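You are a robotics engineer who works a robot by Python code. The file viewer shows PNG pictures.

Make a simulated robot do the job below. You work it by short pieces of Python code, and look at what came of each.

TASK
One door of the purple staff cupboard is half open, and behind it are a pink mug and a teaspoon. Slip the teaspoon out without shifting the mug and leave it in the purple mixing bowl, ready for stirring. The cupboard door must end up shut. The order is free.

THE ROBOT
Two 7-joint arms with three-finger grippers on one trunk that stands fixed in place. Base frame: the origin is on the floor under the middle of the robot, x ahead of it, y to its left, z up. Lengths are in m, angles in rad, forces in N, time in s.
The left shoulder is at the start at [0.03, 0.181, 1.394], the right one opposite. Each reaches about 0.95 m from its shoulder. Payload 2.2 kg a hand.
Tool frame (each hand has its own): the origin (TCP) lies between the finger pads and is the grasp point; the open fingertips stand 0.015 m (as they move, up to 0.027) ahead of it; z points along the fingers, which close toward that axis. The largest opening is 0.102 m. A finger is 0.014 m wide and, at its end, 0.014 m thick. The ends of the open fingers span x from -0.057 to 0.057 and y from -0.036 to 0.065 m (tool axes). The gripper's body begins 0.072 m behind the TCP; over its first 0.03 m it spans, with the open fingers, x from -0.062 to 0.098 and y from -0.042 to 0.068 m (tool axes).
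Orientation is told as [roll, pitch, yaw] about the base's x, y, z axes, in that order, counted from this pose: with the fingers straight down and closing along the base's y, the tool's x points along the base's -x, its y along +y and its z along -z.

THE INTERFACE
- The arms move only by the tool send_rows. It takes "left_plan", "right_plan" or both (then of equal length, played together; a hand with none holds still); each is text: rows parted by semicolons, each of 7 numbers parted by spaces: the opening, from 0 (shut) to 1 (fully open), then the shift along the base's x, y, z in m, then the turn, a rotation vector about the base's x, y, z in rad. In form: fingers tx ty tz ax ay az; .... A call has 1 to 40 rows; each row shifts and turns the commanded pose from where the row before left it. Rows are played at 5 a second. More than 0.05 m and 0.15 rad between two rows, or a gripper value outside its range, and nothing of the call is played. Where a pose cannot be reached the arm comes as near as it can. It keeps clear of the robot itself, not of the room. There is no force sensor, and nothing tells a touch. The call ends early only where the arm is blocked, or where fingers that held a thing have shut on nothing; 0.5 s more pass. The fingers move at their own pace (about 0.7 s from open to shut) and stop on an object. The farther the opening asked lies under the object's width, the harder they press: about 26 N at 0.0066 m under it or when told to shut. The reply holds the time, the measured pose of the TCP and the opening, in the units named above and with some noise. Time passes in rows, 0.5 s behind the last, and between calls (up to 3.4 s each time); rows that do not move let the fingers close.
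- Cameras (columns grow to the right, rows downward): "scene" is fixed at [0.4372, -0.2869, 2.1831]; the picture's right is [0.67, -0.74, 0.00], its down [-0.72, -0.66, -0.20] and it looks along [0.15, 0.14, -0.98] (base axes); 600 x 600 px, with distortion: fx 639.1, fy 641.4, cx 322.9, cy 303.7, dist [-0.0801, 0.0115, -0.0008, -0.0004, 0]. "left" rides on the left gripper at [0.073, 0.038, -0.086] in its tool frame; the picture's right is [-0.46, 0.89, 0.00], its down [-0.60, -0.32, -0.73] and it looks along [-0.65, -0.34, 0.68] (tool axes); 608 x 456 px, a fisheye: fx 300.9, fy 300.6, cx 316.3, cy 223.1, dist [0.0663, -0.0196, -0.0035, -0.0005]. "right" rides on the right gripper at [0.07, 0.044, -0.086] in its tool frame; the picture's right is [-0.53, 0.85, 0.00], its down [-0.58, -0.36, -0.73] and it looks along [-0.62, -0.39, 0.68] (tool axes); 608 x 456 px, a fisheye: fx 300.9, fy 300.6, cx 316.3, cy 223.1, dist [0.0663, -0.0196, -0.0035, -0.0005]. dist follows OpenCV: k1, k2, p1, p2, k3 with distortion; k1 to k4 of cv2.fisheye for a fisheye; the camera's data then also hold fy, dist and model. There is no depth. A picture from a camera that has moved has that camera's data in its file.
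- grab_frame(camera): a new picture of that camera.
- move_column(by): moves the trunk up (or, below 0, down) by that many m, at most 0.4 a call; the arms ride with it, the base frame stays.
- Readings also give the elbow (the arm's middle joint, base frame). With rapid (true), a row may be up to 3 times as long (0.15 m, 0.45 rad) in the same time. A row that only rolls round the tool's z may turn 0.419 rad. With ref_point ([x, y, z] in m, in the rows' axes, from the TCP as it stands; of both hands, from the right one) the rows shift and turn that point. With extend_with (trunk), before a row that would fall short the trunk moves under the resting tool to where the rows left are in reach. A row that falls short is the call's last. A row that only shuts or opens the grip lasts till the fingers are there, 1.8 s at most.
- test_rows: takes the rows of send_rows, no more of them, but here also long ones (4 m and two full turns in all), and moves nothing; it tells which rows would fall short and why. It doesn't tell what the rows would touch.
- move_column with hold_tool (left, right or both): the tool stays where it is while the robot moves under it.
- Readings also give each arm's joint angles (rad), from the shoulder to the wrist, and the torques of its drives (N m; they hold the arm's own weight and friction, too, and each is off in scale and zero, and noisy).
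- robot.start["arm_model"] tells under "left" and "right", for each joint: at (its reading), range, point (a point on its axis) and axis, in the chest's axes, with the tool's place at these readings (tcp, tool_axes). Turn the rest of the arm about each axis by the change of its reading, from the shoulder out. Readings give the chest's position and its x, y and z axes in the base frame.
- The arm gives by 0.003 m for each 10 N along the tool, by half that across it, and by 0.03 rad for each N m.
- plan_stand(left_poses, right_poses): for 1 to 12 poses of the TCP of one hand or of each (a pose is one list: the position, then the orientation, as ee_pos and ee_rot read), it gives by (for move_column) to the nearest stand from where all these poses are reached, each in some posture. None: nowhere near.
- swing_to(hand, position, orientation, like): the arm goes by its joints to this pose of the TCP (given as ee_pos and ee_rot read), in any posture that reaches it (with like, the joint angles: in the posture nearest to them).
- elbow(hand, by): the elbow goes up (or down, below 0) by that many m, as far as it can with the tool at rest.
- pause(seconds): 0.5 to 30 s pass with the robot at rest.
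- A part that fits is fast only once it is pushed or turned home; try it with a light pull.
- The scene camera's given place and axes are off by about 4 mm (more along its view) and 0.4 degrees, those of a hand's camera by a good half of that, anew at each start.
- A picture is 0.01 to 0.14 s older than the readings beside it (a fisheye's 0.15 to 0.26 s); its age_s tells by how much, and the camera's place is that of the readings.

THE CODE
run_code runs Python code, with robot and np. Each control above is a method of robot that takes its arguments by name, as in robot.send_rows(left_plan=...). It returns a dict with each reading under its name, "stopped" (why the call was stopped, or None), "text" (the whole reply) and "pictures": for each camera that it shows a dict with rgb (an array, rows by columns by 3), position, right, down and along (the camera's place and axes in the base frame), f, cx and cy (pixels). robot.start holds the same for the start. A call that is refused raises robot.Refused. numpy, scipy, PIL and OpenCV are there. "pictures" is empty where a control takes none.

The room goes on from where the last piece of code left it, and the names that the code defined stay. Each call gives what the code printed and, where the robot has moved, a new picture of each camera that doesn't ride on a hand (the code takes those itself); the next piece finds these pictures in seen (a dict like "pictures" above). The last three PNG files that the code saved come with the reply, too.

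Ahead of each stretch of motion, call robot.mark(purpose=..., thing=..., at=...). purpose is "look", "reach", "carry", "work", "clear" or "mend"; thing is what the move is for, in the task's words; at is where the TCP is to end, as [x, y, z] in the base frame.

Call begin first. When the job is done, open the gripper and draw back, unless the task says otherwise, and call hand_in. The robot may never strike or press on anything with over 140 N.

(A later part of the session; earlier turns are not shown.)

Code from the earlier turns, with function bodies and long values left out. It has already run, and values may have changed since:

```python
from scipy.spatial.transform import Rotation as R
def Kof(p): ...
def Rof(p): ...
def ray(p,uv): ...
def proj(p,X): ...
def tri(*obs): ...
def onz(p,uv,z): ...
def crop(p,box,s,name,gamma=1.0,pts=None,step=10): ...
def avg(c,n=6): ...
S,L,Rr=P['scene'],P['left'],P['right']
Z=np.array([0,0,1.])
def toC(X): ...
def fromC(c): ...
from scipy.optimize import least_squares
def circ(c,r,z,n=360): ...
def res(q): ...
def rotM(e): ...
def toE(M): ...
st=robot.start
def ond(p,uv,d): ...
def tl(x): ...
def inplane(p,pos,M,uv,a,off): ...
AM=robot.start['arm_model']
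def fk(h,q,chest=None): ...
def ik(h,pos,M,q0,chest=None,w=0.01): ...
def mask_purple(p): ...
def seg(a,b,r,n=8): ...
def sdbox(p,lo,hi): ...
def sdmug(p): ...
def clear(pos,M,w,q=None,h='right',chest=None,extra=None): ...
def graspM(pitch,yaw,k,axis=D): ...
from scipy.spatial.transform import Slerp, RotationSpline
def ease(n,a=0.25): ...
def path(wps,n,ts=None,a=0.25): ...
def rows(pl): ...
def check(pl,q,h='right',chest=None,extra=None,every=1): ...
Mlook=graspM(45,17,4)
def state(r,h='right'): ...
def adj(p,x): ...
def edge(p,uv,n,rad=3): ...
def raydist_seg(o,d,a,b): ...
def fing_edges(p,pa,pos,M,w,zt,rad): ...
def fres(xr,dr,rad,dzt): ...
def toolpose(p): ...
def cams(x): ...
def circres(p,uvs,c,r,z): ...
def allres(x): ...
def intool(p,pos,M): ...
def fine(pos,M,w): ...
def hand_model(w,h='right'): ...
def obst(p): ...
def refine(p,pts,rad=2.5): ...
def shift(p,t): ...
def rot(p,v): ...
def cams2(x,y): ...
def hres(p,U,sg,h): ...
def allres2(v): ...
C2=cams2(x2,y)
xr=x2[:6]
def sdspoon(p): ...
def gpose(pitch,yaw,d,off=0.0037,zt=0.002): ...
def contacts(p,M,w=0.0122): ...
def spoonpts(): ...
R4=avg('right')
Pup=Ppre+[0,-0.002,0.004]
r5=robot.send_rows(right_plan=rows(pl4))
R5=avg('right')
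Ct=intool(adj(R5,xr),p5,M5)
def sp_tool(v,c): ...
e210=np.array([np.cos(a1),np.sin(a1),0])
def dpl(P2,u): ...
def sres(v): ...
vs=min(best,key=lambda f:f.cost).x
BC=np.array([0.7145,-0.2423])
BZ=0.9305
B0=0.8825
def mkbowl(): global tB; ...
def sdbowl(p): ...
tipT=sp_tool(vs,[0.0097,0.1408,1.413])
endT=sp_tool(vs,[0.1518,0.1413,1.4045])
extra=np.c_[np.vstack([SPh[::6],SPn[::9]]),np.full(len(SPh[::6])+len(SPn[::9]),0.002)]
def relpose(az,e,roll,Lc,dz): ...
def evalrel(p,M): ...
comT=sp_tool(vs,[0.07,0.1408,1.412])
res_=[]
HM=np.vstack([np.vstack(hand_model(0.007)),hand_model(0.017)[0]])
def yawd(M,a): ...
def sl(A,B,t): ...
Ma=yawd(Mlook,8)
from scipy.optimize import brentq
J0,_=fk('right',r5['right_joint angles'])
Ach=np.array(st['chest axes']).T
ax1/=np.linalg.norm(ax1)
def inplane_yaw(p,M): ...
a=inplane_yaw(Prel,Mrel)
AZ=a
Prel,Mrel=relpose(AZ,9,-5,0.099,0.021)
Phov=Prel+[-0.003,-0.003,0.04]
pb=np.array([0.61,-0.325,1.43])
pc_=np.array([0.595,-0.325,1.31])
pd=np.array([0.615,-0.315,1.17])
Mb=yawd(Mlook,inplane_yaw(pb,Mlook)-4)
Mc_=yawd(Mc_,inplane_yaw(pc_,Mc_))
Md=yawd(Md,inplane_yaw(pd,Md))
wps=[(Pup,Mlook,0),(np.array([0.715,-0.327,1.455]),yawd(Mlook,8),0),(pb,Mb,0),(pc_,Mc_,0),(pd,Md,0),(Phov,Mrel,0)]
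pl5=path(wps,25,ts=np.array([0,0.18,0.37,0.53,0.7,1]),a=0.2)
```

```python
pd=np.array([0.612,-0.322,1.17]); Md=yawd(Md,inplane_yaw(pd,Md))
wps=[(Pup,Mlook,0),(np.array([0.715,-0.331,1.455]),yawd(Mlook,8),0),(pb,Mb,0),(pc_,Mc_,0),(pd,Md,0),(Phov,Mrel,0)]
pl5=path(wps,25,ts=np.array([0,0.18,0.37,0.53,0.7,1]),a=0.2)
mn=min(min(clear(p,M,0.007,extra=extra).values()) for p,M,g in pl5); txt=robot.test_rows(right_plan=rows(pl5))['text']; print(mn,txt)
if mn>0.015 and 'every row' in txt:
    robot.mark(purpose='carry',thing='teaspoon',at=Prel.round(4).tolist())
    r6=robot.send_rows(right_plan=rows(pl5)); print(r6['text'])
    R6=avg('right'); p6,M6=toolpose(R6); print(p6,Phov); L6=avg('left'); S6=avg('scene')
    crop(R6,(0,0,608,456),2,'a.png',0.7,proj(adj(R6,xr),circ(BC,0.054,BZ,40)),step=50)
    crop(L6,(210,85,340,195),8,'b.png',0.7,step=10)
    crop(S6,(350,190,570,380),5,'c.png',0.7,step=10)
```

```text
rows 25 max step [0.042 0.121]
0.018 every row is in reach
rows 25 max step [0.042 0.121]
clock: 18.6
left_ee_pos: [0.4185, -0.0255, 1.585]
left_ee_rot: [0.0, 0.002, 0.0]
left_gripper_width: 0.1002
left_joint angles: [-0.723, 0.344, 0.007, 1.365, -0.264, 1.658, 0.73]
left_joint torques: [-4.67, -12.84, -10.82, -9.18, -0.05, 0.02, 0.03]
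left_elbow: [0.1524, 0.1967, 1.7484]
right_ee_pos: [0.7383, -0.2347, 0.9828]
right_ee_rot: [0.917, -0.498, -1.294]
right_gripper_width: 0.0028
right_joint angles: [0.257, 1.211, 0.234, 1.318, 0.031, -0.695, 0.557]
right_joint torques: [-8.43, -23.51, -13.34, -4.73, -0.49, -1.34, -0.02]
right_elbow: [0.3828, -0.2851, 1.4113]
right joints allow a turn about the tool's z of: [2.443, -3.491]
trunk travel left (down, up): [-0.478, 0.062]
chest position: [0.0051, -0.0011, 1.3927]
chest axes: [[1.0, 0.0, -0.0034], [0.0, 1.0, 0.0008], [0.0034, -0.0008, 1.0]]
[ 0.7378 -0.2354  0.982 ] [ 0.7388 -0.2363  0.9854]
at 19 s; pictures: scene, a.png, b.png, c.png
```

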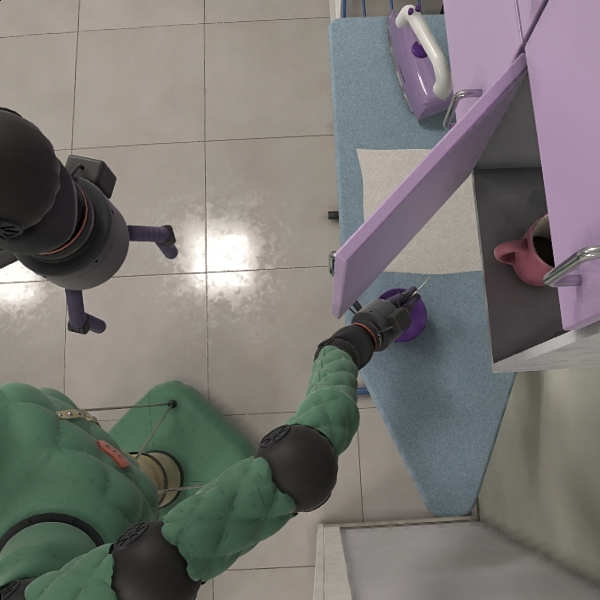

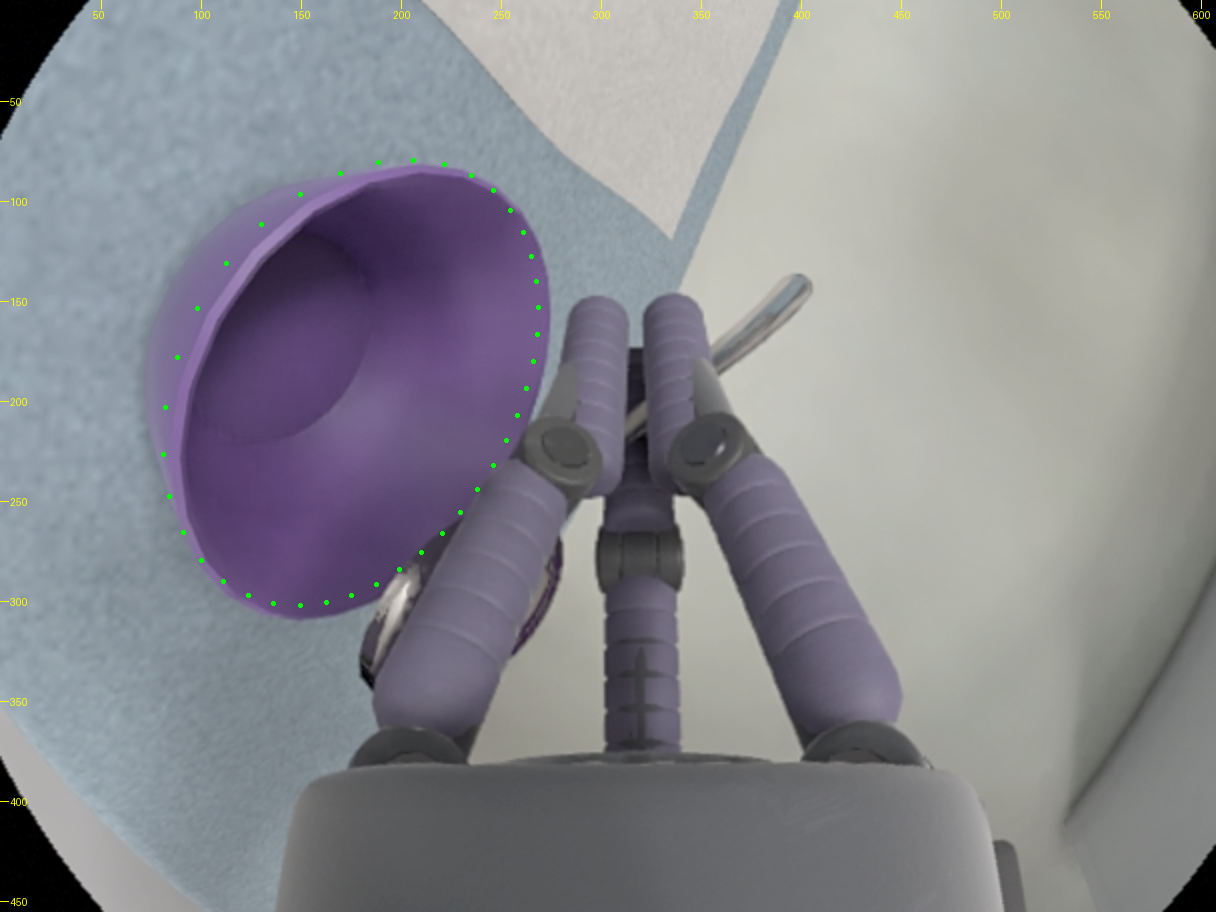

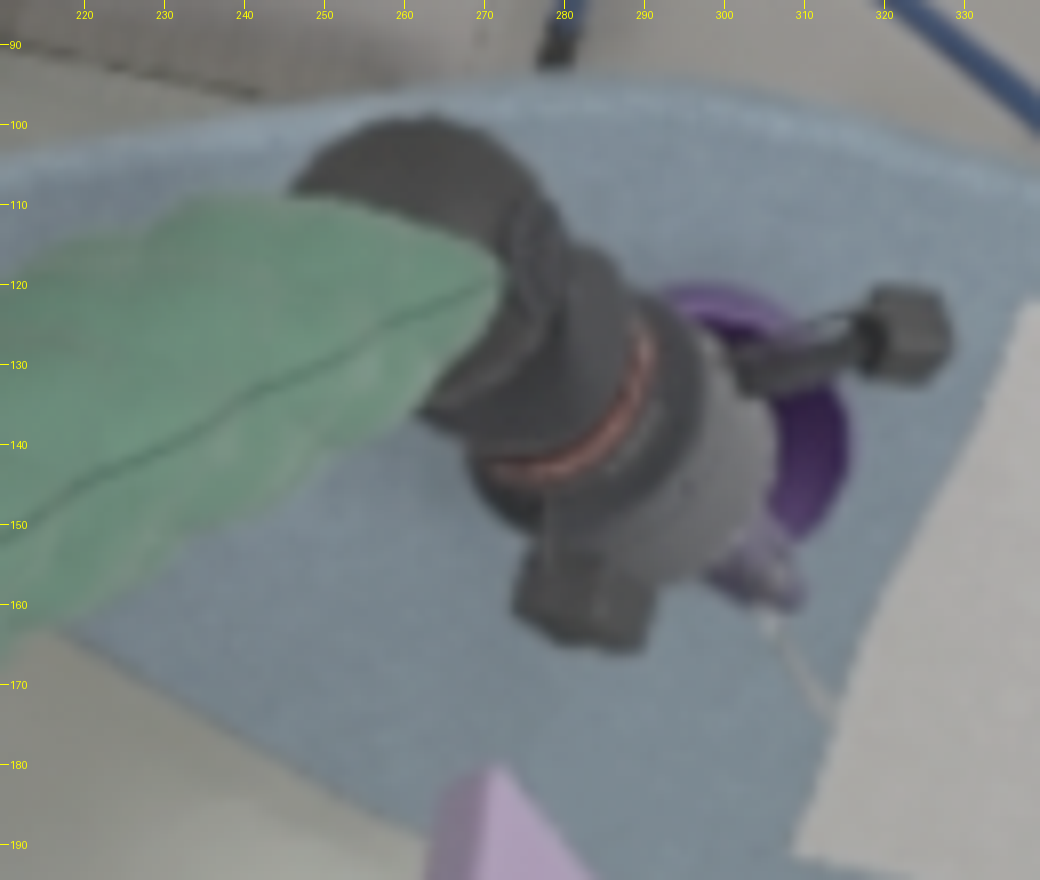

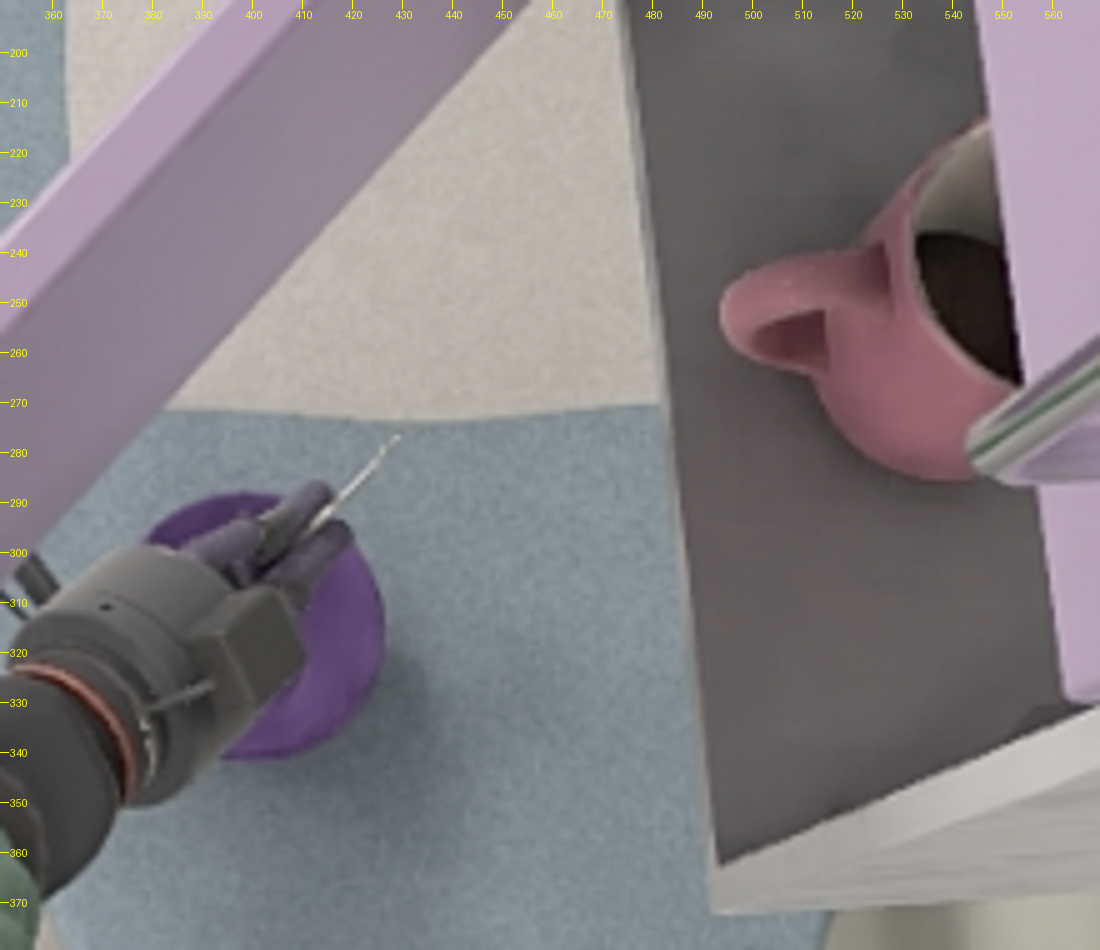

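```python
def redmask(p):
    a=p['rgb'].astype(float); return np.clip(((a[...,0]-a[...,1])/(a[...,0]+a[...,1]+1)-0.08)/0.06,0,1)
for p in (S,S6):
    m=redmask(p)[254:290,488:541]; yy,xx=np.mgrid[:m.shape[0],:m.shape[1]]; print('mug',m.sum(),(m*xx).sum()/m.sum(),(m*yy).sum()/m.sum())
R6a=adj(R6,xr)
outer=refine(R6,[(200,82),(220,82.5),(238,88.5),(255,101),(268,121),(274,145),(274,168),(269,190),(263,206)],3)
outer2=refine(R6,[(183,299),(168,306),(150,309),(132,305.5),(116,296),(102,282),(91,262)],3)
inner=refine(R6,[(94,255),(91,230),(94,200),(102,172),(118,146),(137,124),(160,105),(185,92),(210,86)],3)
bot=refine(R6,[(158,118),(172,124),(182,138),(185,158),(181,178),(169,198),(152,212),(130,220),(112,218)],3)
f=least_squares(lambda x:np.r_[circres(R6a,np.vstack([outer,outer2]),x[:2],0.054,x[2]),circres(R6a,inner,x[:2],x[3],x[2]),0.3*np.array(circres(R6a,bot,x[:2],x[4],x[5]))]*1000,[*BC,BZ,0.052,0.028,B0],loss='soft_l1'); print(f.x,f.fun.round(1))
xbw=f.x
crop(R6,(60,60,420,370),3,'a.png',0.7,np.vstack([outer,outer2,inner,bot]),step=20)
A=intool(C2['S'],p6,M6)
print('end',tri((A,(429.5,276.3)),(Ct,(403,138.5))),endT, proj(A,[endT,e210*0.0105+Z*0.02,[0,0.0105,0.02]]))
```

```text
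mug 996.1874264714246 35.29425994060862 12.507362871687448
mug 995.3327578270529 35.31318403069028 12.513788147804396
[ 0.7143 -0.2434  0.9348  0.0528  0.0305  0.8828] [ 0.8  0.6 -0.9 -0.5  0.4 -0.2  0.1 -0.1 -0.2  0.1  0.2  0.6 -0.4 -0.5
 -0.6  0.5  0.3  0.2  0.  -0.2 -0.3 -1.1  0.   0.3  0.4 -0.   0.1  0.
 -0.2  0.   0.  -0.   0.1 -0.1]
end (array([-0.0211,  0.0371,  0.0435]), [0.0028, 0.0028]) [-0.0244  0.0396  0.0514] [[432.7107 272.3989]
 [417.2906 297.4457]
 [413.2838 289.2422]]
at 19 s; pictures: a.png
```

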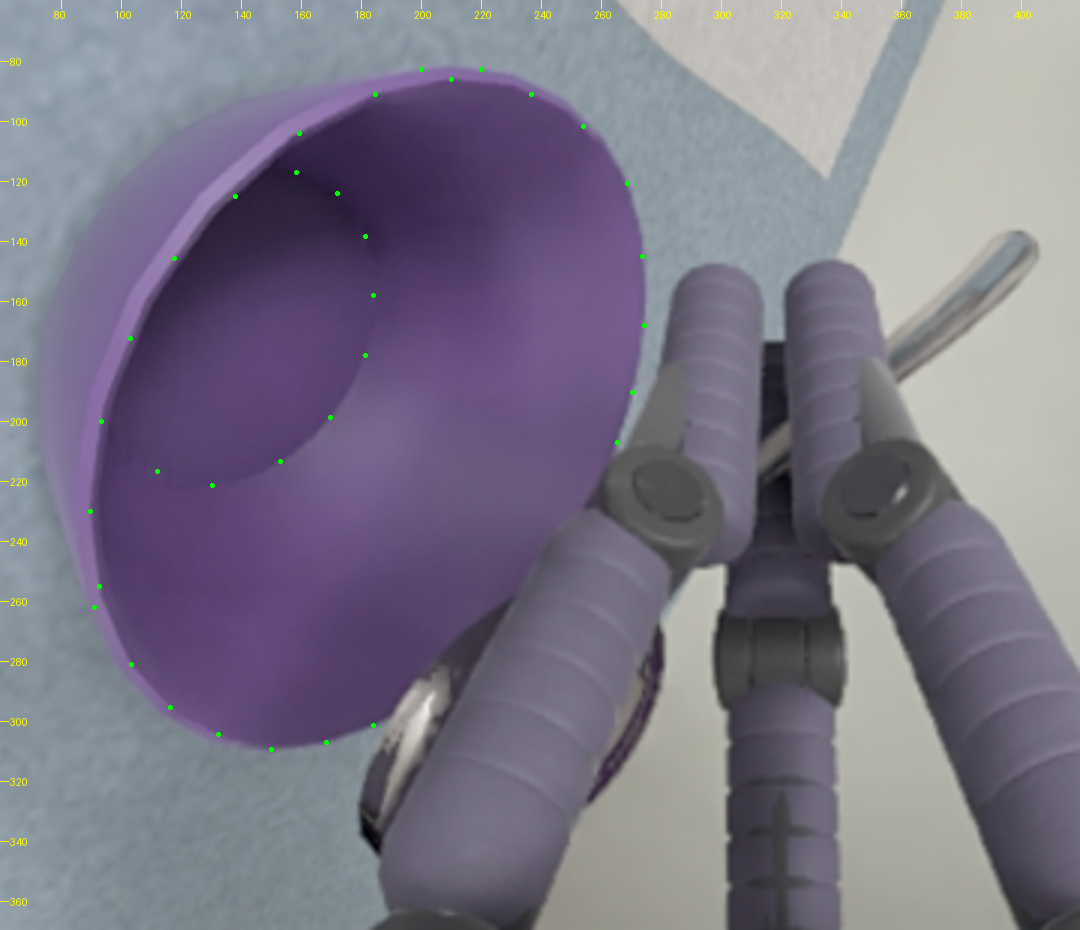

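```python
BC=xbw[:2]; BZ=xbw[2]; B0=xbw[5]; mkbowl()
res_=[]
for roll in [-10,-5,0,5,10,15]:
  for e in [3,5,7,9,11]:
    for Lc in [0.099,0.1,0.101]:
        for dz in np.arange(0.008,0.03,0.001):
            p,M=relpose(AZ,e,roll,Lc,dz); v=evalrel(p,M)
            if v['hand']>0.002:
                res_.append((round(float((M@comT+p)[2]-BZ)*1000,1),roll,e,Lc,round(dz,3),[round(float(x)*1000,1) for x in v.values()])); break
for Lc in [0.099,0.1,0.101]:
    for r_ in sorted([x for x in res_ if x[3]==Lc])[:10]: print(*r_)
    print()
p,M=relpose(AZ,7,5,0.1,0.017); H=HM[:,:3]@M.T+p; c=sdbowl(H)-HM[:,3]
for i in np.argsort(c)[:8]: print(HM[i],c[i])
print((M@tipT+p)-[*BC,BZ],(M@endT+p)-[*BC,BZ],(M@comT+p)-[*BC,BZ])
```

```text
11.7 15 3 0.099 0.014 [2.3, 7.7, 10.7, 49.9, 38.7]
12.4 15 5 0.099 0.016 [2.0, 7.4, 12.7, 49.1, 36.7]
12.8 10 3 0.099 0.015 [2.4, 8.3, 11.6, 50.4, 39.1]
13.4 -10 11 0.099 0.021 [2.2, 7.2, 17.1, 44.6, 29.2]
13.8 -10 9 0.099 0.02 [2.2, 7.3, 16.2, 46.3, 31.1]
13.8 5 3 0.099 0.016 [2.3, 8.9, 12.5, 51.1, 39.1]
14.1 -10 7 0.099 0.019 [2.2, 7.9, 15.3, 48.1, 33.1]
14.4 -5 11 0.099 0.022 [2.2, 7.4, 18.2, 45.6, 30.1]
14.4 10 5 0.099 0.018 [2.0, 8.4, 14.6, 50.6, 37.1]
14.5 -5 5 0.099 0.018 [2.0, 8.6, 14.4, 49.9, 36.0]

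9.0 15 7 0.1 0.014 [2.0, 5.0, 10.6, 44.2, 34.7]
10.0 10 7 0.1 0.015 [2.1, 5.2, 11.5, 44.8, 35.1]
10.4 15 5 0.1 0.014 [2.4, 5.6, 10.6, 47.1, 36.7]
11.0 5 7 0.1 0.016 [2.1, 5.6, 12.4, 45.5, 35.1]
11.4 10 5 0.1 0.015 [2.5, 6.0, 11.5, 47.6, 37.1]
11.8 15 3 0.1 0.014 [2.6, 6.9, 10.6, 49.9, 38.7]
12.0 0 7 0.1 0.017 [2.1, 5.9, 13.4, 46.2, 34.8]
12.3 -10 11 0.1 0.02 [2.3, 6.0, 16.1, 43.4, 29.2]
12.4 5 5 0.1 0.016 [2.6, 6.5, 12.5, 48.3, 37.1]
12.6 -10 9 0.1 0.019 [2.4, 6.0, 15.2, 45.2, 31.1]

7.5 15 9 0.101 0.014 [2.1, 4.2, 10.6, 41.2, 32.7]
8.5 10 9 0.101 0.015 [2.3, 4.3, 11.5, 41.8, 33.1]
8.9 15 7 0.101 0.014 [2.5, 4.0, 10.6, 44.1, 34.7]
9.1 10 11 0.101 0.017 [2.0, 4.7, 13.4, 40.9, 31.1]
9.1 15 11 0.101 0.017 [2.1, 4.8, 13.5, 41.3, 30.8]
9.5 5 9 0.101 0.016 [2.3, 4.3, 12.4, 42.5, 33.1]
9.9 10 7 0.101 0.015 [2.5, 4.2, 11.5, 44.7, 35.1]
10.3 15 5 0.101 0.014 [2.8, 4.6, 10.6, 47.0, 36.7]
10.5 0 9 0.101 0.017 [2.4, 4.5, 13.3, 43.3, 32.8]
10.8 15 3 0.101 0.013 [2.2, 5.5, 9.6, 48.9, 38.7]

[-0.0134 -0.0078  0.0203  0.007 ] 0.0021735816958812224
[0.     0.0105 0.0192 0.007 ] 0.0032351725862185777
[-0.0091 -0.0053  0.0192  0.007 ] 0.003457667036506994
[ 0.0134 -0.0078  0.0203  0.007 ] 0.003475662112046641
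[ 0.0091 -0.0053  0.0192  0.007 ] 0.004343074532443969
[-0.0134 -0.0078  0.0173  0.007 ] 0.004750679122296506
[0.     0.0155 0.0203 0.007 ] 0.0056858383169655835
[0.     0.0105 0.0162 0.007 ] 0.005730376803230522
[-0.046  -0.0068  0.0036] [0.0947 0.0063 0.021 ] [0.0132 0.0011 0.012 ]
at 19 s; pictures: none, as the robot has not moved
```

```python
Prel,Mrel2=relpose(AZ,9,5,0.1005,0.017); print(Prel,evalrel(Prel,Mrel2))
tgt=Prel+[0.0005,0,0.003]
pl6=path([(p6,M6,0),(tgt,Mrel2,0)],5,a=0.4)
for p,M,g in pl6: print([round(float(x)*1000,1) for x in evalrel(p,M).values()])
robot.mark(purpose='carry',thing='teaspoon',at=Prel.round(4).tolist())
r7=robot.send_rows(right_plan=rows(pl6)); print(r7['text'])
R7=avg('right'); p7,M7=toolpose(R7); print(p7,tgt,R.from_matrix(M7@Mrel2.T).as_rotvec(),evalrel(p7,M7))
crop(R7,(0,0,608,456),2,'a.png',0.7,proj(adj(R7,xr),circ(BC,0.054,BZ,40)),step=50)
crop(R7,(100,90,430,390),4,'b.png',0.7,step=10)
```

```text
[ 0.7404 -0.2342  0.9467] {'hand': np.float64(0.0015583523921277901), 'head': np.float64(0.0054853642831347365), 'handle': np.float64(0.013417956248896024), 'low': np.float64(0.0435980008728718), 'pitch': np.float64(0.03311159134127413)}
[22.3, 30.8, 49.8, 79.9, 32.3]
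[19.3, 27.6, 46.2, 76.3, 32.5]
[12.6, 20.4, 37.9, 68.0, 32.8]
[6.5, 13.0, 28.3, 58.4, 33.0]
[3.6, 8.0, 19.9, 50.1, 33.1]
[1.6, 6.7, 16.4, 46.6, 33.1]
rows 5 max step [0.009 0.049]
clock: 20.1
left_ee_pos: [0.4185, -0.0256, 1.585]
left_ee_rot: [0.0, 0.002, 0.0]
left_gripper_width: 0.1002
left_joint angles: [-0.723, 0.344, 0.007, 1.365, -0.264, 1.658, 0.73]
left_joint torques: [-4.6, -12.77, -10.81, -9.35, -0.04, 0.03, 0.03]
left_elbow: [0.1524, 0.1967, 1.7484]
right_ee_pos: [0.742, -0.2341, 0.9519]
right_ee_rot: [0.951, -0.336, -1.286]
right_gripper_width: 0.0028
right_joint angles: [0.312, 1.292, 0.204, 1.232, -0.213, -0.609, 0.852]
right_joint torques: [-8.55, -23.71, -13.33, -4.83, -0.34, -1.39, -0.06]
right_elbow: [0.3841, -0.2968, 1.3817]
right joints allow a turn about the tool's z of: [2.094, -3.84]
trunk travel left (down, up): [-0.478, 0.062]
chest position: [0.0052, -0.0013, 1.3927]
chest axes: [[1.0, 0.0, -0.0035], [0.0, 1.0, 0.0009], [0.0035, -0.0009, 1.0]]
[ 0.7434 -0.2367  0.9524] [ 0.7409 -0.2342  0.9497] [-0.0026  0.0017 -0.0051] {'hand': np.float64(0.0006274420601965055), 'head': np.float64(0.009666752043323172), 'handle': np.float64(0.01883378050456976), 'low': np.float64(0.049372047847861755), 'pitch': np.float64(0.03321656935014078)}
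at 20 s; pictures: scene, a.png, b.png
```

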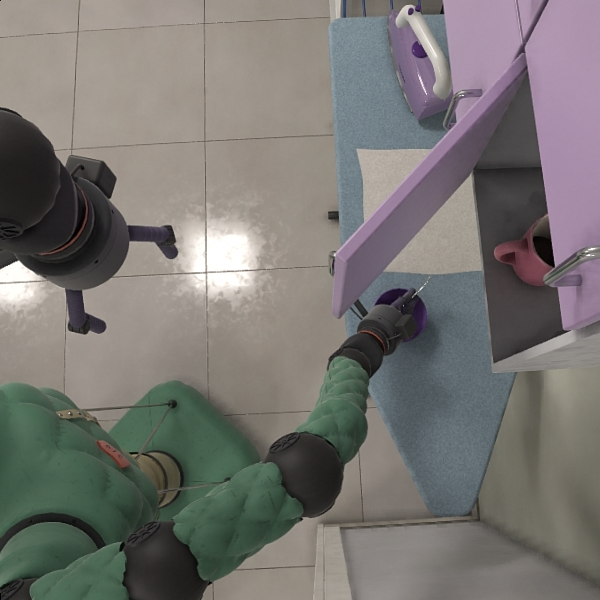

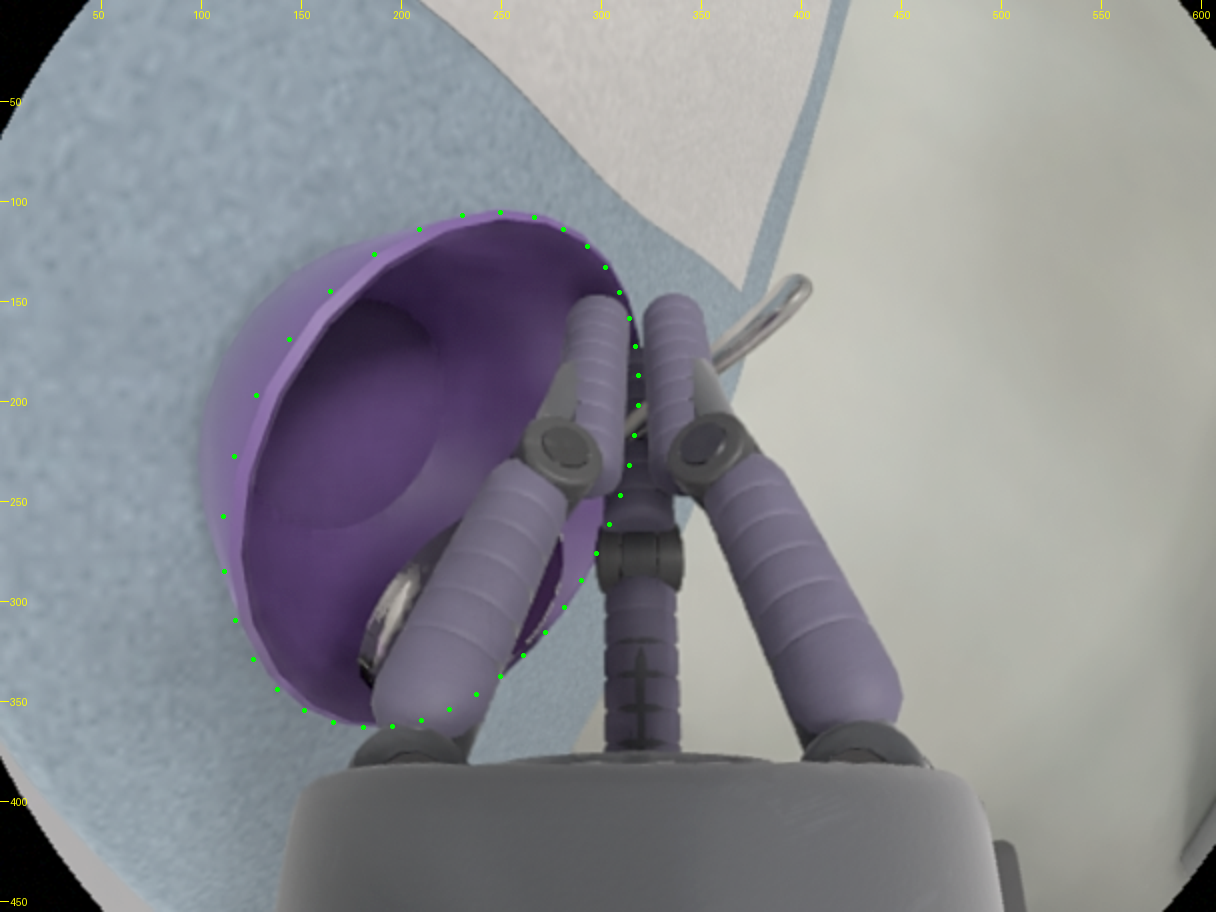

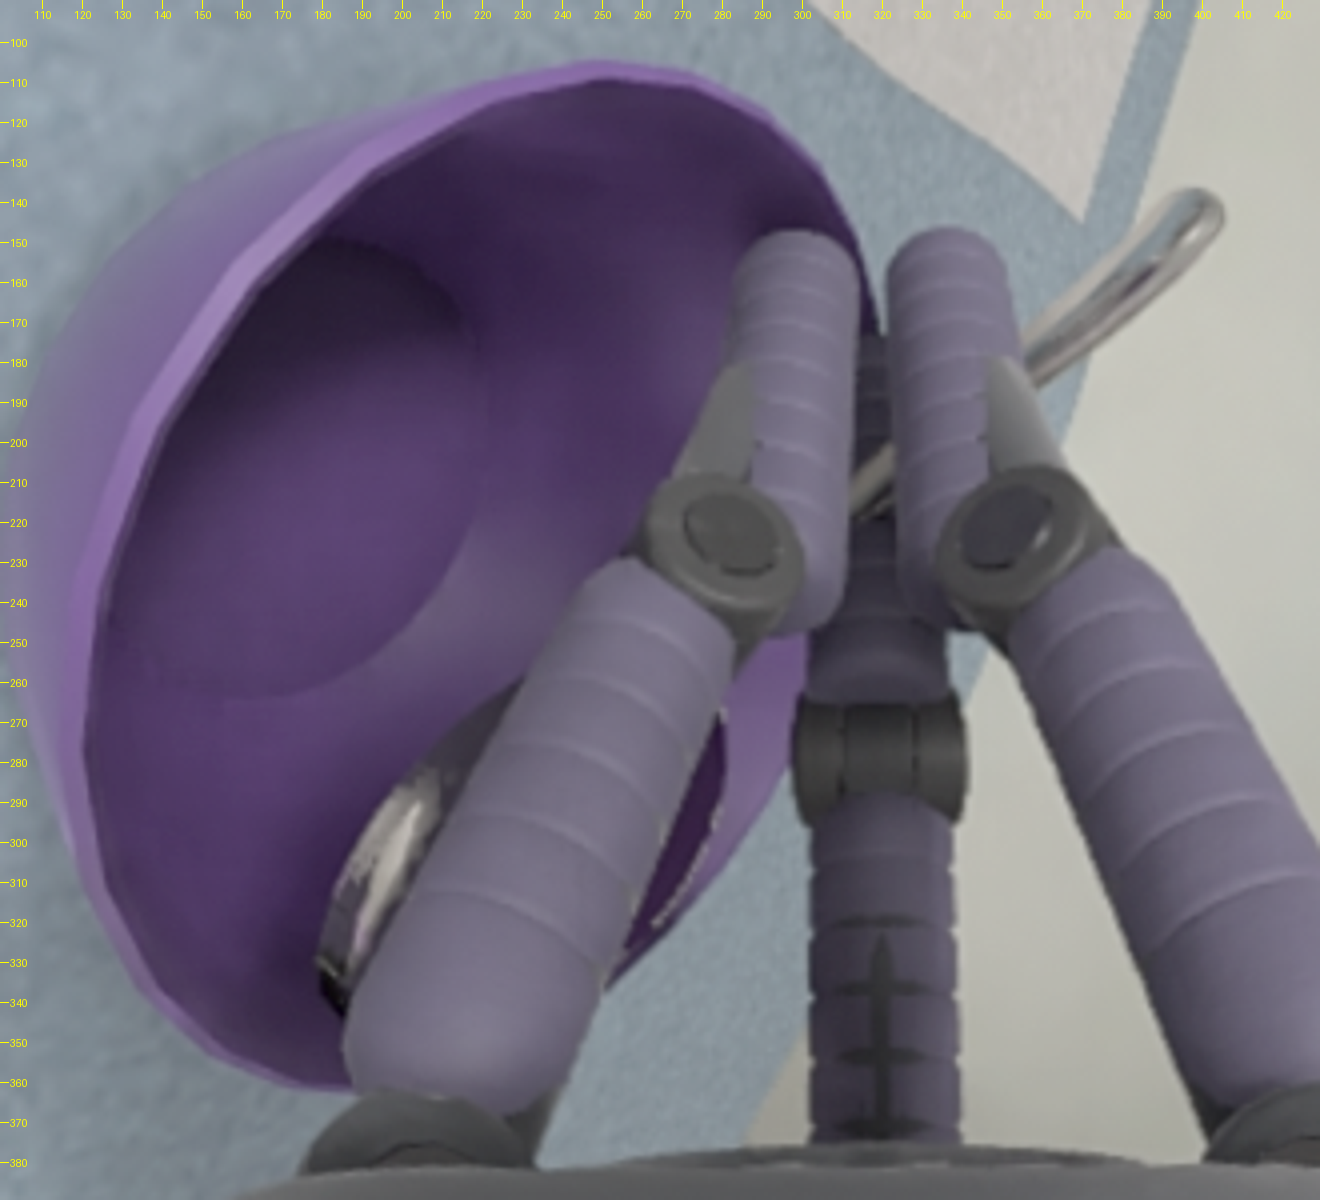

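```python
R7a=adj(R7,xr)
outer=np.array([(232,106),(252,104.3),(274,107.5),(291,116.5),(305,131),(314,150),(319.5,170),(296,284),(283,305),(268,321),(252,336),(186,362.5),(170,360.5),(151,353),(134,337),(121,313)])
inner=np.array([(155,350),(138,334.5),(125.5,310),(120.5,277),(124,238),(137,198),(160,163),(191,133),(222,115),(250,109),(272,110.7)])
f=least_squares(lambda x:np.r_[circres(R7a,outer,x[:2],0.054,x[2]),circres(R7a,inner,x[:2],x[3],x[2])]*1000,[*BC,BZ,0.052],loss='soft_l1'); print(f.x,f.fun.round(1))
pt=p7-(f.x[:3]-[*BC,BZ]); print(pt,Prel,Prel-pt,evalrel(pt,M7),evalrel(Prel,M7))
for dv in [[-0.001,0,-0.002],[-0.002,0.001,-0.003],[-0.002,0.001,-0.004],[-0.003,0.001,-0.004]]: print(dv,[round(float(x)*1000,1) for x in evalrel(pt+dv,M7).values()])
```

```text
[ 0.7152 -0.2431  0.9358  0.0522] [ 0.  -0.1  0.1  0.2  0.2 -0.3 -0.2  0.4  0.7 -0.9 -0.9 -0.3 -0.1  0.3
  0.2  0.1  0.4  0.5  0.3 -0.2 -0.3 -0.1 -0.5 -0.5 -0.1  0.1  0.6]
[ 0.7425 -0.237   0.9514] [ 0.7404 -0.2342  0.9467] [-0.0021  0.0028 -0.0047] {'hand': np.float64(0.0006351084974170603), 'head': np.float64(0.008420715603908682), 'handle': np.float64(0.017892519615156848), 'low': np.float64(0.048367461271576095), 'pitch': np.float64(0.03321656935014078)} {'hand': np.float64(0.0016384907519258933), 'head': np.float64(0.005462414050081446), 'handle': np.float64(0.013384229193540438), 'low': np.float64(0.043713412301820576), 'pitch': np.float64(0.03321656935014078)}
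[-0.001, 0, -0.002] [0.6, 6.8, 16.0, 46.4, 33.2]
[-0.002, 0.001, -0.003] [1.5, 5.7, 15.0, 45.4, 33.2]
[-0.002, 0.001, -0.004] [1.3, 5.4, 14.0, 44.4, 33.2]
[-0.003, 0.001, -0.004] [2.3, 4.4, 14.1, 44.4, 33.2]
at 20 s; pictures: none, as the robot has not moved
```

```python
robot.mark(purpose='carry',thing='teaspoon',at=Prel.round(4).tolist())
r8=robot.send_rows(right_plan="0 -0.002 0.002 -0.004 0 0 0; 0.165 0 0 0 0 0 0"); print(r8['text'])
R8=avg('right'); p8,M8=toolpose(R8); print(p8)
crop(R8,(0,0,608,456),2,'a.png',0.7,proj(adj(R8,xr),circ(BC,0.054,BZ,40)),step=50)
crop(R8,(100,90,430,390),4,'b.png',0.7,step=10)
```

```text
clock: 20.9
left_ee_pos: [0.4183, -0.0256, 1.585]
left_ee_rot: [0.0, 0.002, 0.0]
left_gripper_width: 0.1002
left_joint angles: [-0.723, 0.344, 0.007, 1.365, -0.264, 1.658, 0.73]
left_joint torques: [-4.55, -12.82, -10.81, -9.29, -0.05, 0.02, 0.02]
left_elbow: [0.1524, 0.1967, 1.7484]
right_ee_pos: [0.74, -0.2325, 0.9476]
right_ee_rot: [0.951, -0.334, -1.286]
right_gripper_width: 0.0149
right_joint angles: [0.312, 1.299, 0.208, 1.229, -0.213, -0.614, 0.852]
right_joint torques: [-9.32, -24.08, -12.7, -4.4, -0.2, -1.43, -0.12]
right_elbow: [0.3834, -0.2973, 1.3771]
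right joints allow a turn about the tool's z of: [2.094, -3.84]
trunk travel left (down, up): [-0.478, 0.062]
chest position: [0.005, -0.0012, 1.3927]
chest axes: [[1.0, 0.0, -0.0033], [0.0, 1.0, 0.0009], [0.0033, -0.0009, 1.0]]
[ 0.7392 -0.2325  0.9476]
at 21 s; pictures: scene, a.png, b.png
```

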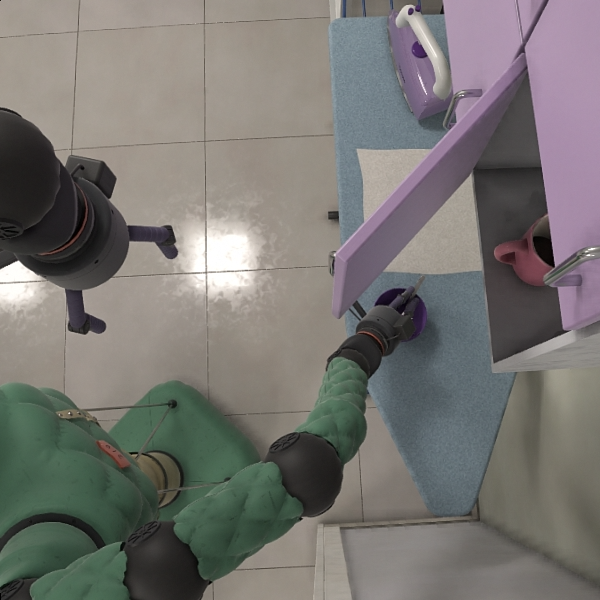

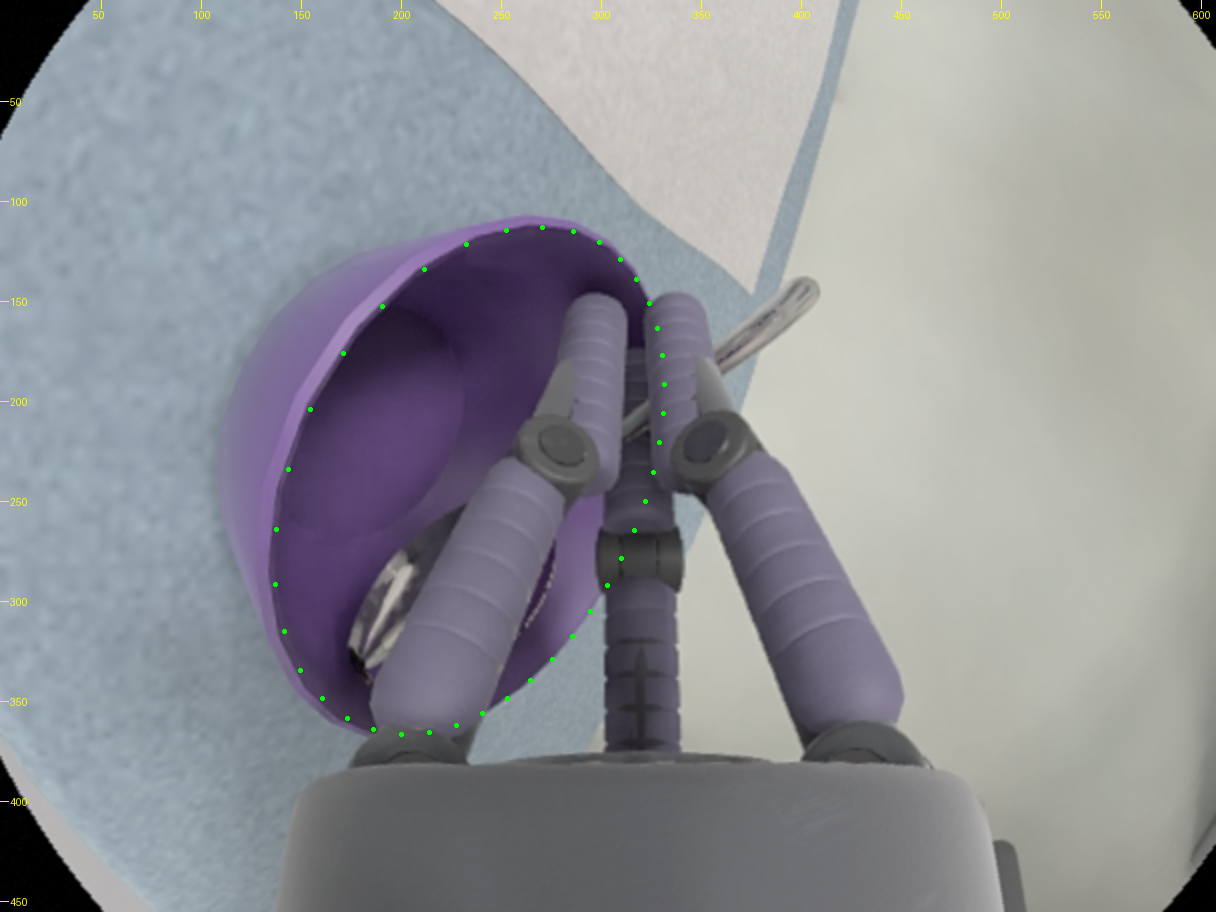

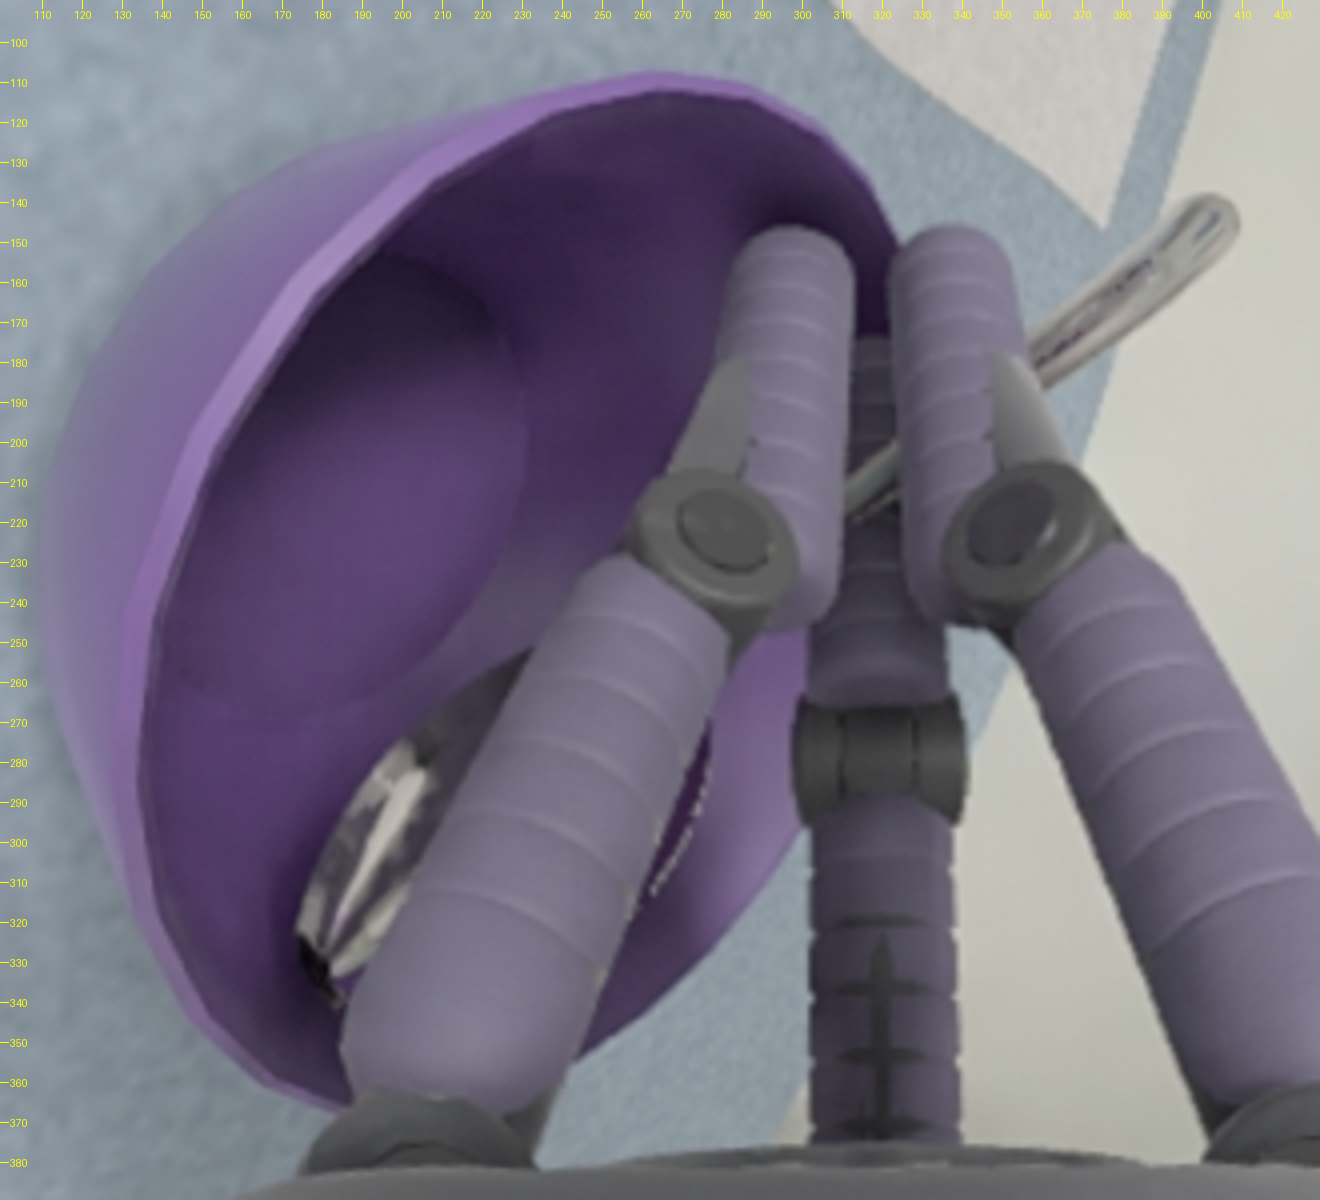

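```python
R8=avg('right'); p8,M8=toolpose(R8); print(p8,R8['age_s']); S8=avg('scene')
crop(R8,(100,90,430,390),4,'b.png',0.7,step=10)
crop(S8,(350,255,450,355),9,'c.png',0.7,step=10)
```

```text
[ 0.7392 -0.2325  0.9476] 0.244
at 21 s; pictures: b.png, c.png
```

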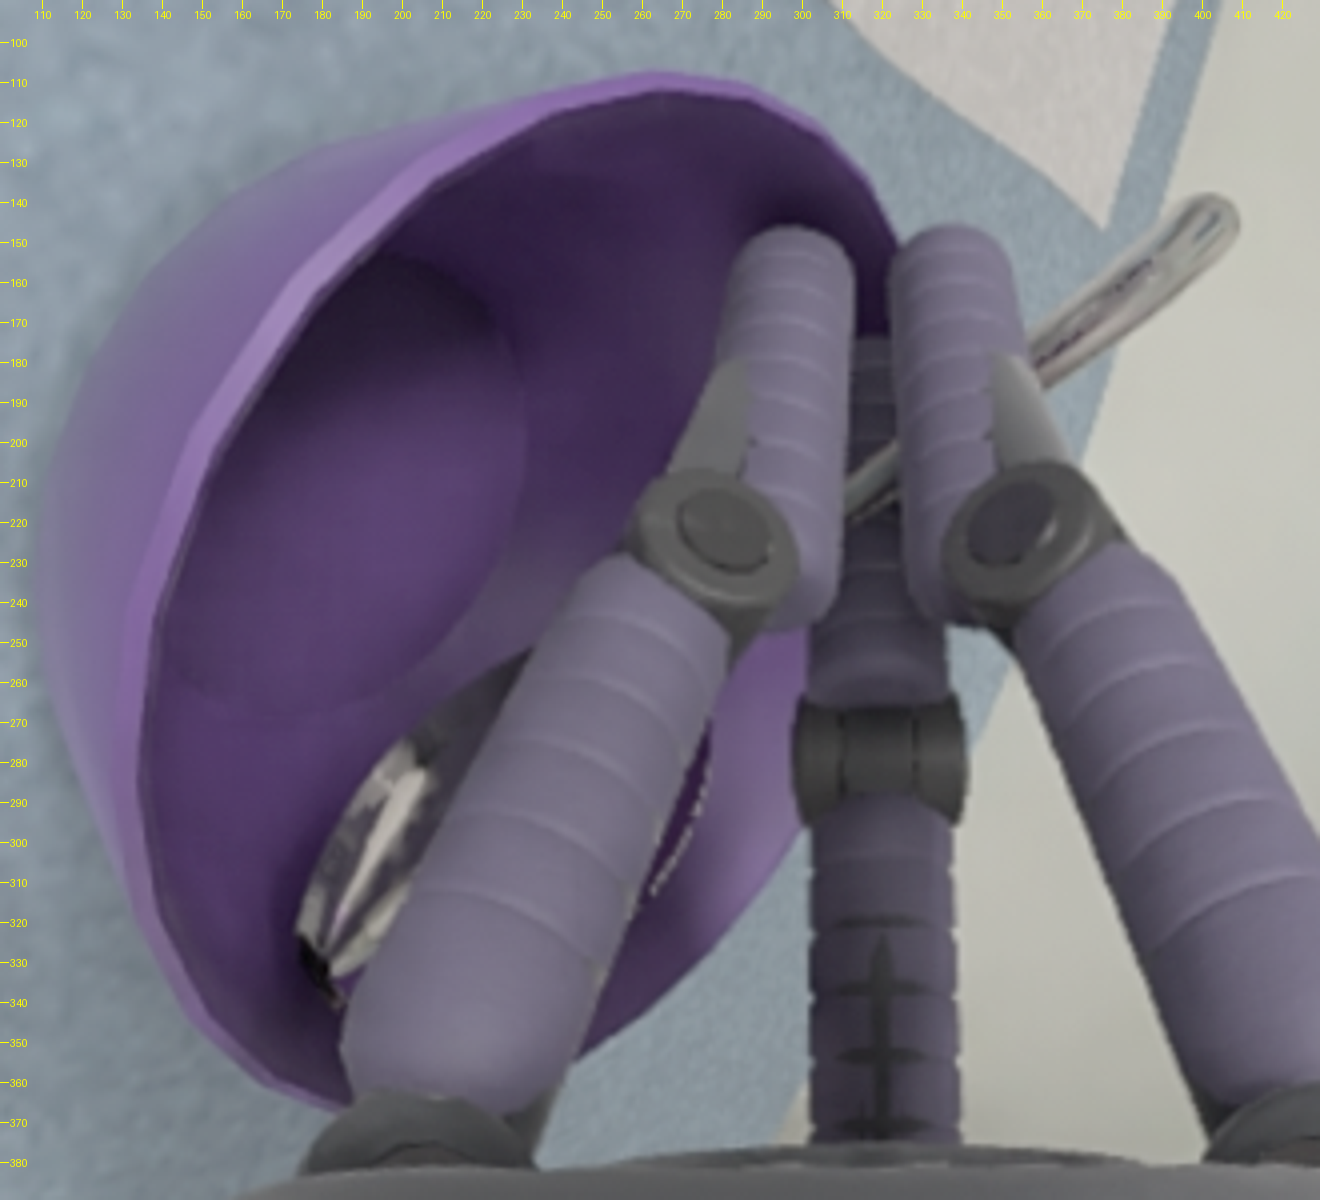

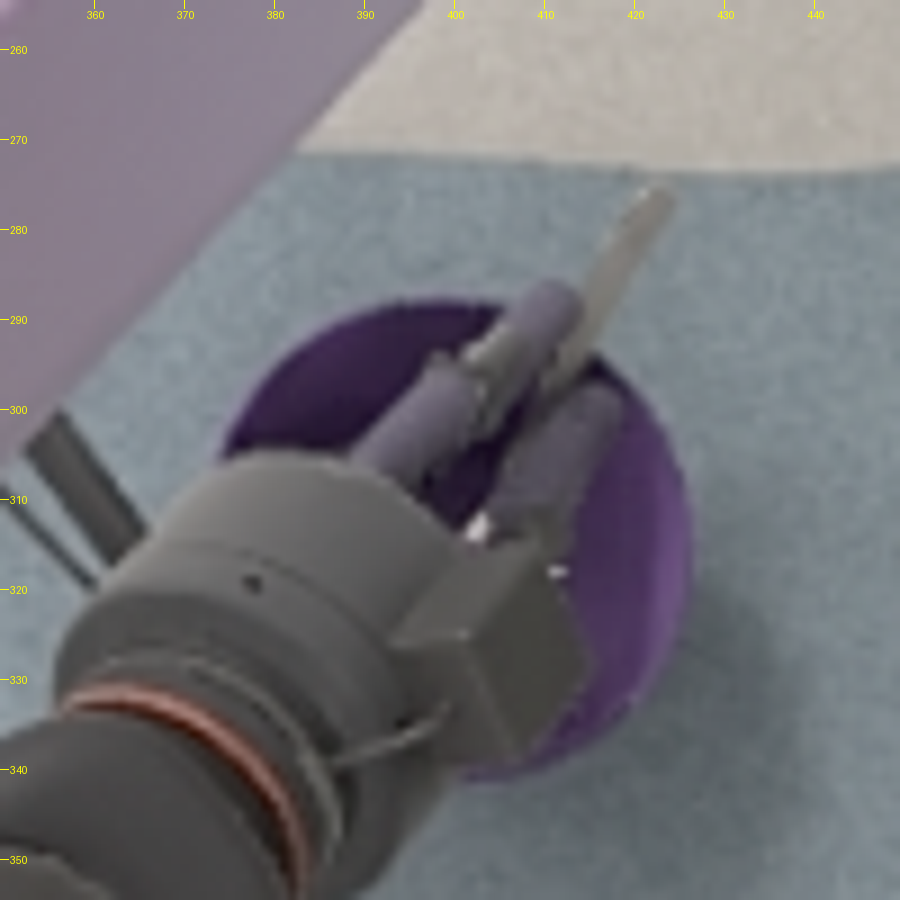

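```python
p8r=state(r8)[0]
Pclr=np.array([0.675,-0.27,1.085])
pl9=path([(p8r,Mrel2,0.165),(p8r+[-0.003,0,0.018],Mrel2,0.2),(p8r+[-0.012,-0.002,0.06],Mrel2,0.6),(Pclr,Mrel2,1.0)],8,ts=np.array([0,0.22,0.5,1]),a=0.3)
check(pl9,r8['right_joint angles'])
robot.mark(purpose='clear',thing='teaspoon',at=Pclr.tolist())
r9=robot.send_rows(right_plan=rows(pl9)); print(r9['text'])
R9=avg('right'); L9=avg('left'); S9=avg('scene')
crop(R9,(0,0,608,456),2,'a.png',0.7,proj(adj(R9,xr),circ(BC,0.054,BZ,24)),step=50)
crop(L9,(260,100,350,190),10,'b.png',0.7,step=10)
crop(S9,(350,255,450,355),9,'c.png',0.7,step=10)
print('mug handle',toC(tri((C2['S'],(493.5,252)),(adj(R5,xr),(140,197)),(C2['R1'],(188,76)),(C2['R2'],(146,188)),(adj(R4,xr),(128,250)))[0]))
```

```text
0 [-0.063  0.166  0.948] [ 0.32  1.31  0.2   1.21 -0.23 -0.6   0.86] 0.0 {'board': 0.037}
1 [-0.063  0.166  0.951] [ 0.31  1.3   0.2   1.22 -0.22 -0.6   0.86] 0.0 {'board': 0.04}
2 [-0.064  0.164  0.961] [ 0.31  1.27  0.21  1.25 -0.21 -0.61  0.86] 0.0 {'board': 0.05}
3 [-0.066  0.162  0.981] [ 0.3   1.21  0.22  1.31 -0.2  -0.61  0.85] 0.0 {}
4 [-0.07   0.156  1.008] [ 0.29  1.13  0.23  1.38 -0.18 -0.62  0.84] 0.0 {}
5 [-0.074  0.144  1.032] [ 0.29  1.05  0.25  1.47 -0.18 -0.63  0.83] 0.0 {}
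6 [-0.077  0.123  1.058] [ 0.3   0.95  0.26  1.56 -0.2  -0.65  0.84] 0.0 {}
7 [-0.08   0.103  1.077] [ 0.32  0.88  0.27  1.64 -0.22 -0.66  0.85] 0.0 {}
8 [-0.082  0.093  1.085] [ 0.33  0.84  0.27  1.67 -0.23 -0.66  0.85] 0.0 {}
rows 8 max step [0.033 0.   ]
clock: 23.1
left_ee_pos: [0.4189, -0.0256, 1.5848]
left_ee_rot: [0.0, 0.002, 0.0]
left_gripper_width: 0.1002
left_joint angles: [-0.721, 0.346, 0.007, 1.363, -0.262, 1.66, 0.73]
left_joint torques: [-4.98, -13.39, -10.81, -9.04, -0.07, 0.0, 0.07]
left_elbow: [0.1524, 0.1967, 1.7484]
right_ee_pos: [0.6737, -0.2693, 1.0859]
right_ee_rot: [0.951, -0.335, -1.279]
right_gripper_width: 0.0998
right_joint angles: [0.333, 0.869, 0.195, 1.74, -0.227, -0.684, 0.84]
right_joint torques: [-7.33, -22.3, -12.22, -3.56, -0.39, -1.45, -0.04]
right_elbow: [0.3359, -0.3409, 1.5239]
right joints allow a turn about the tool's z of: [2.094, -3.84]
trunk travel left (down, up): [-0.478, 0.062]
chest position: [0.0031, -0.0011, 1.3931]
chest axes: [[1.0, 0.0, -0.0032], [0.0, 1.0, 0.001], [0.0032, -0.001, 1.0]]
mug handle [0.0031 0.1425 1.3596]
at 23 s; pictures: scene, a.png, b.png, c.png
```

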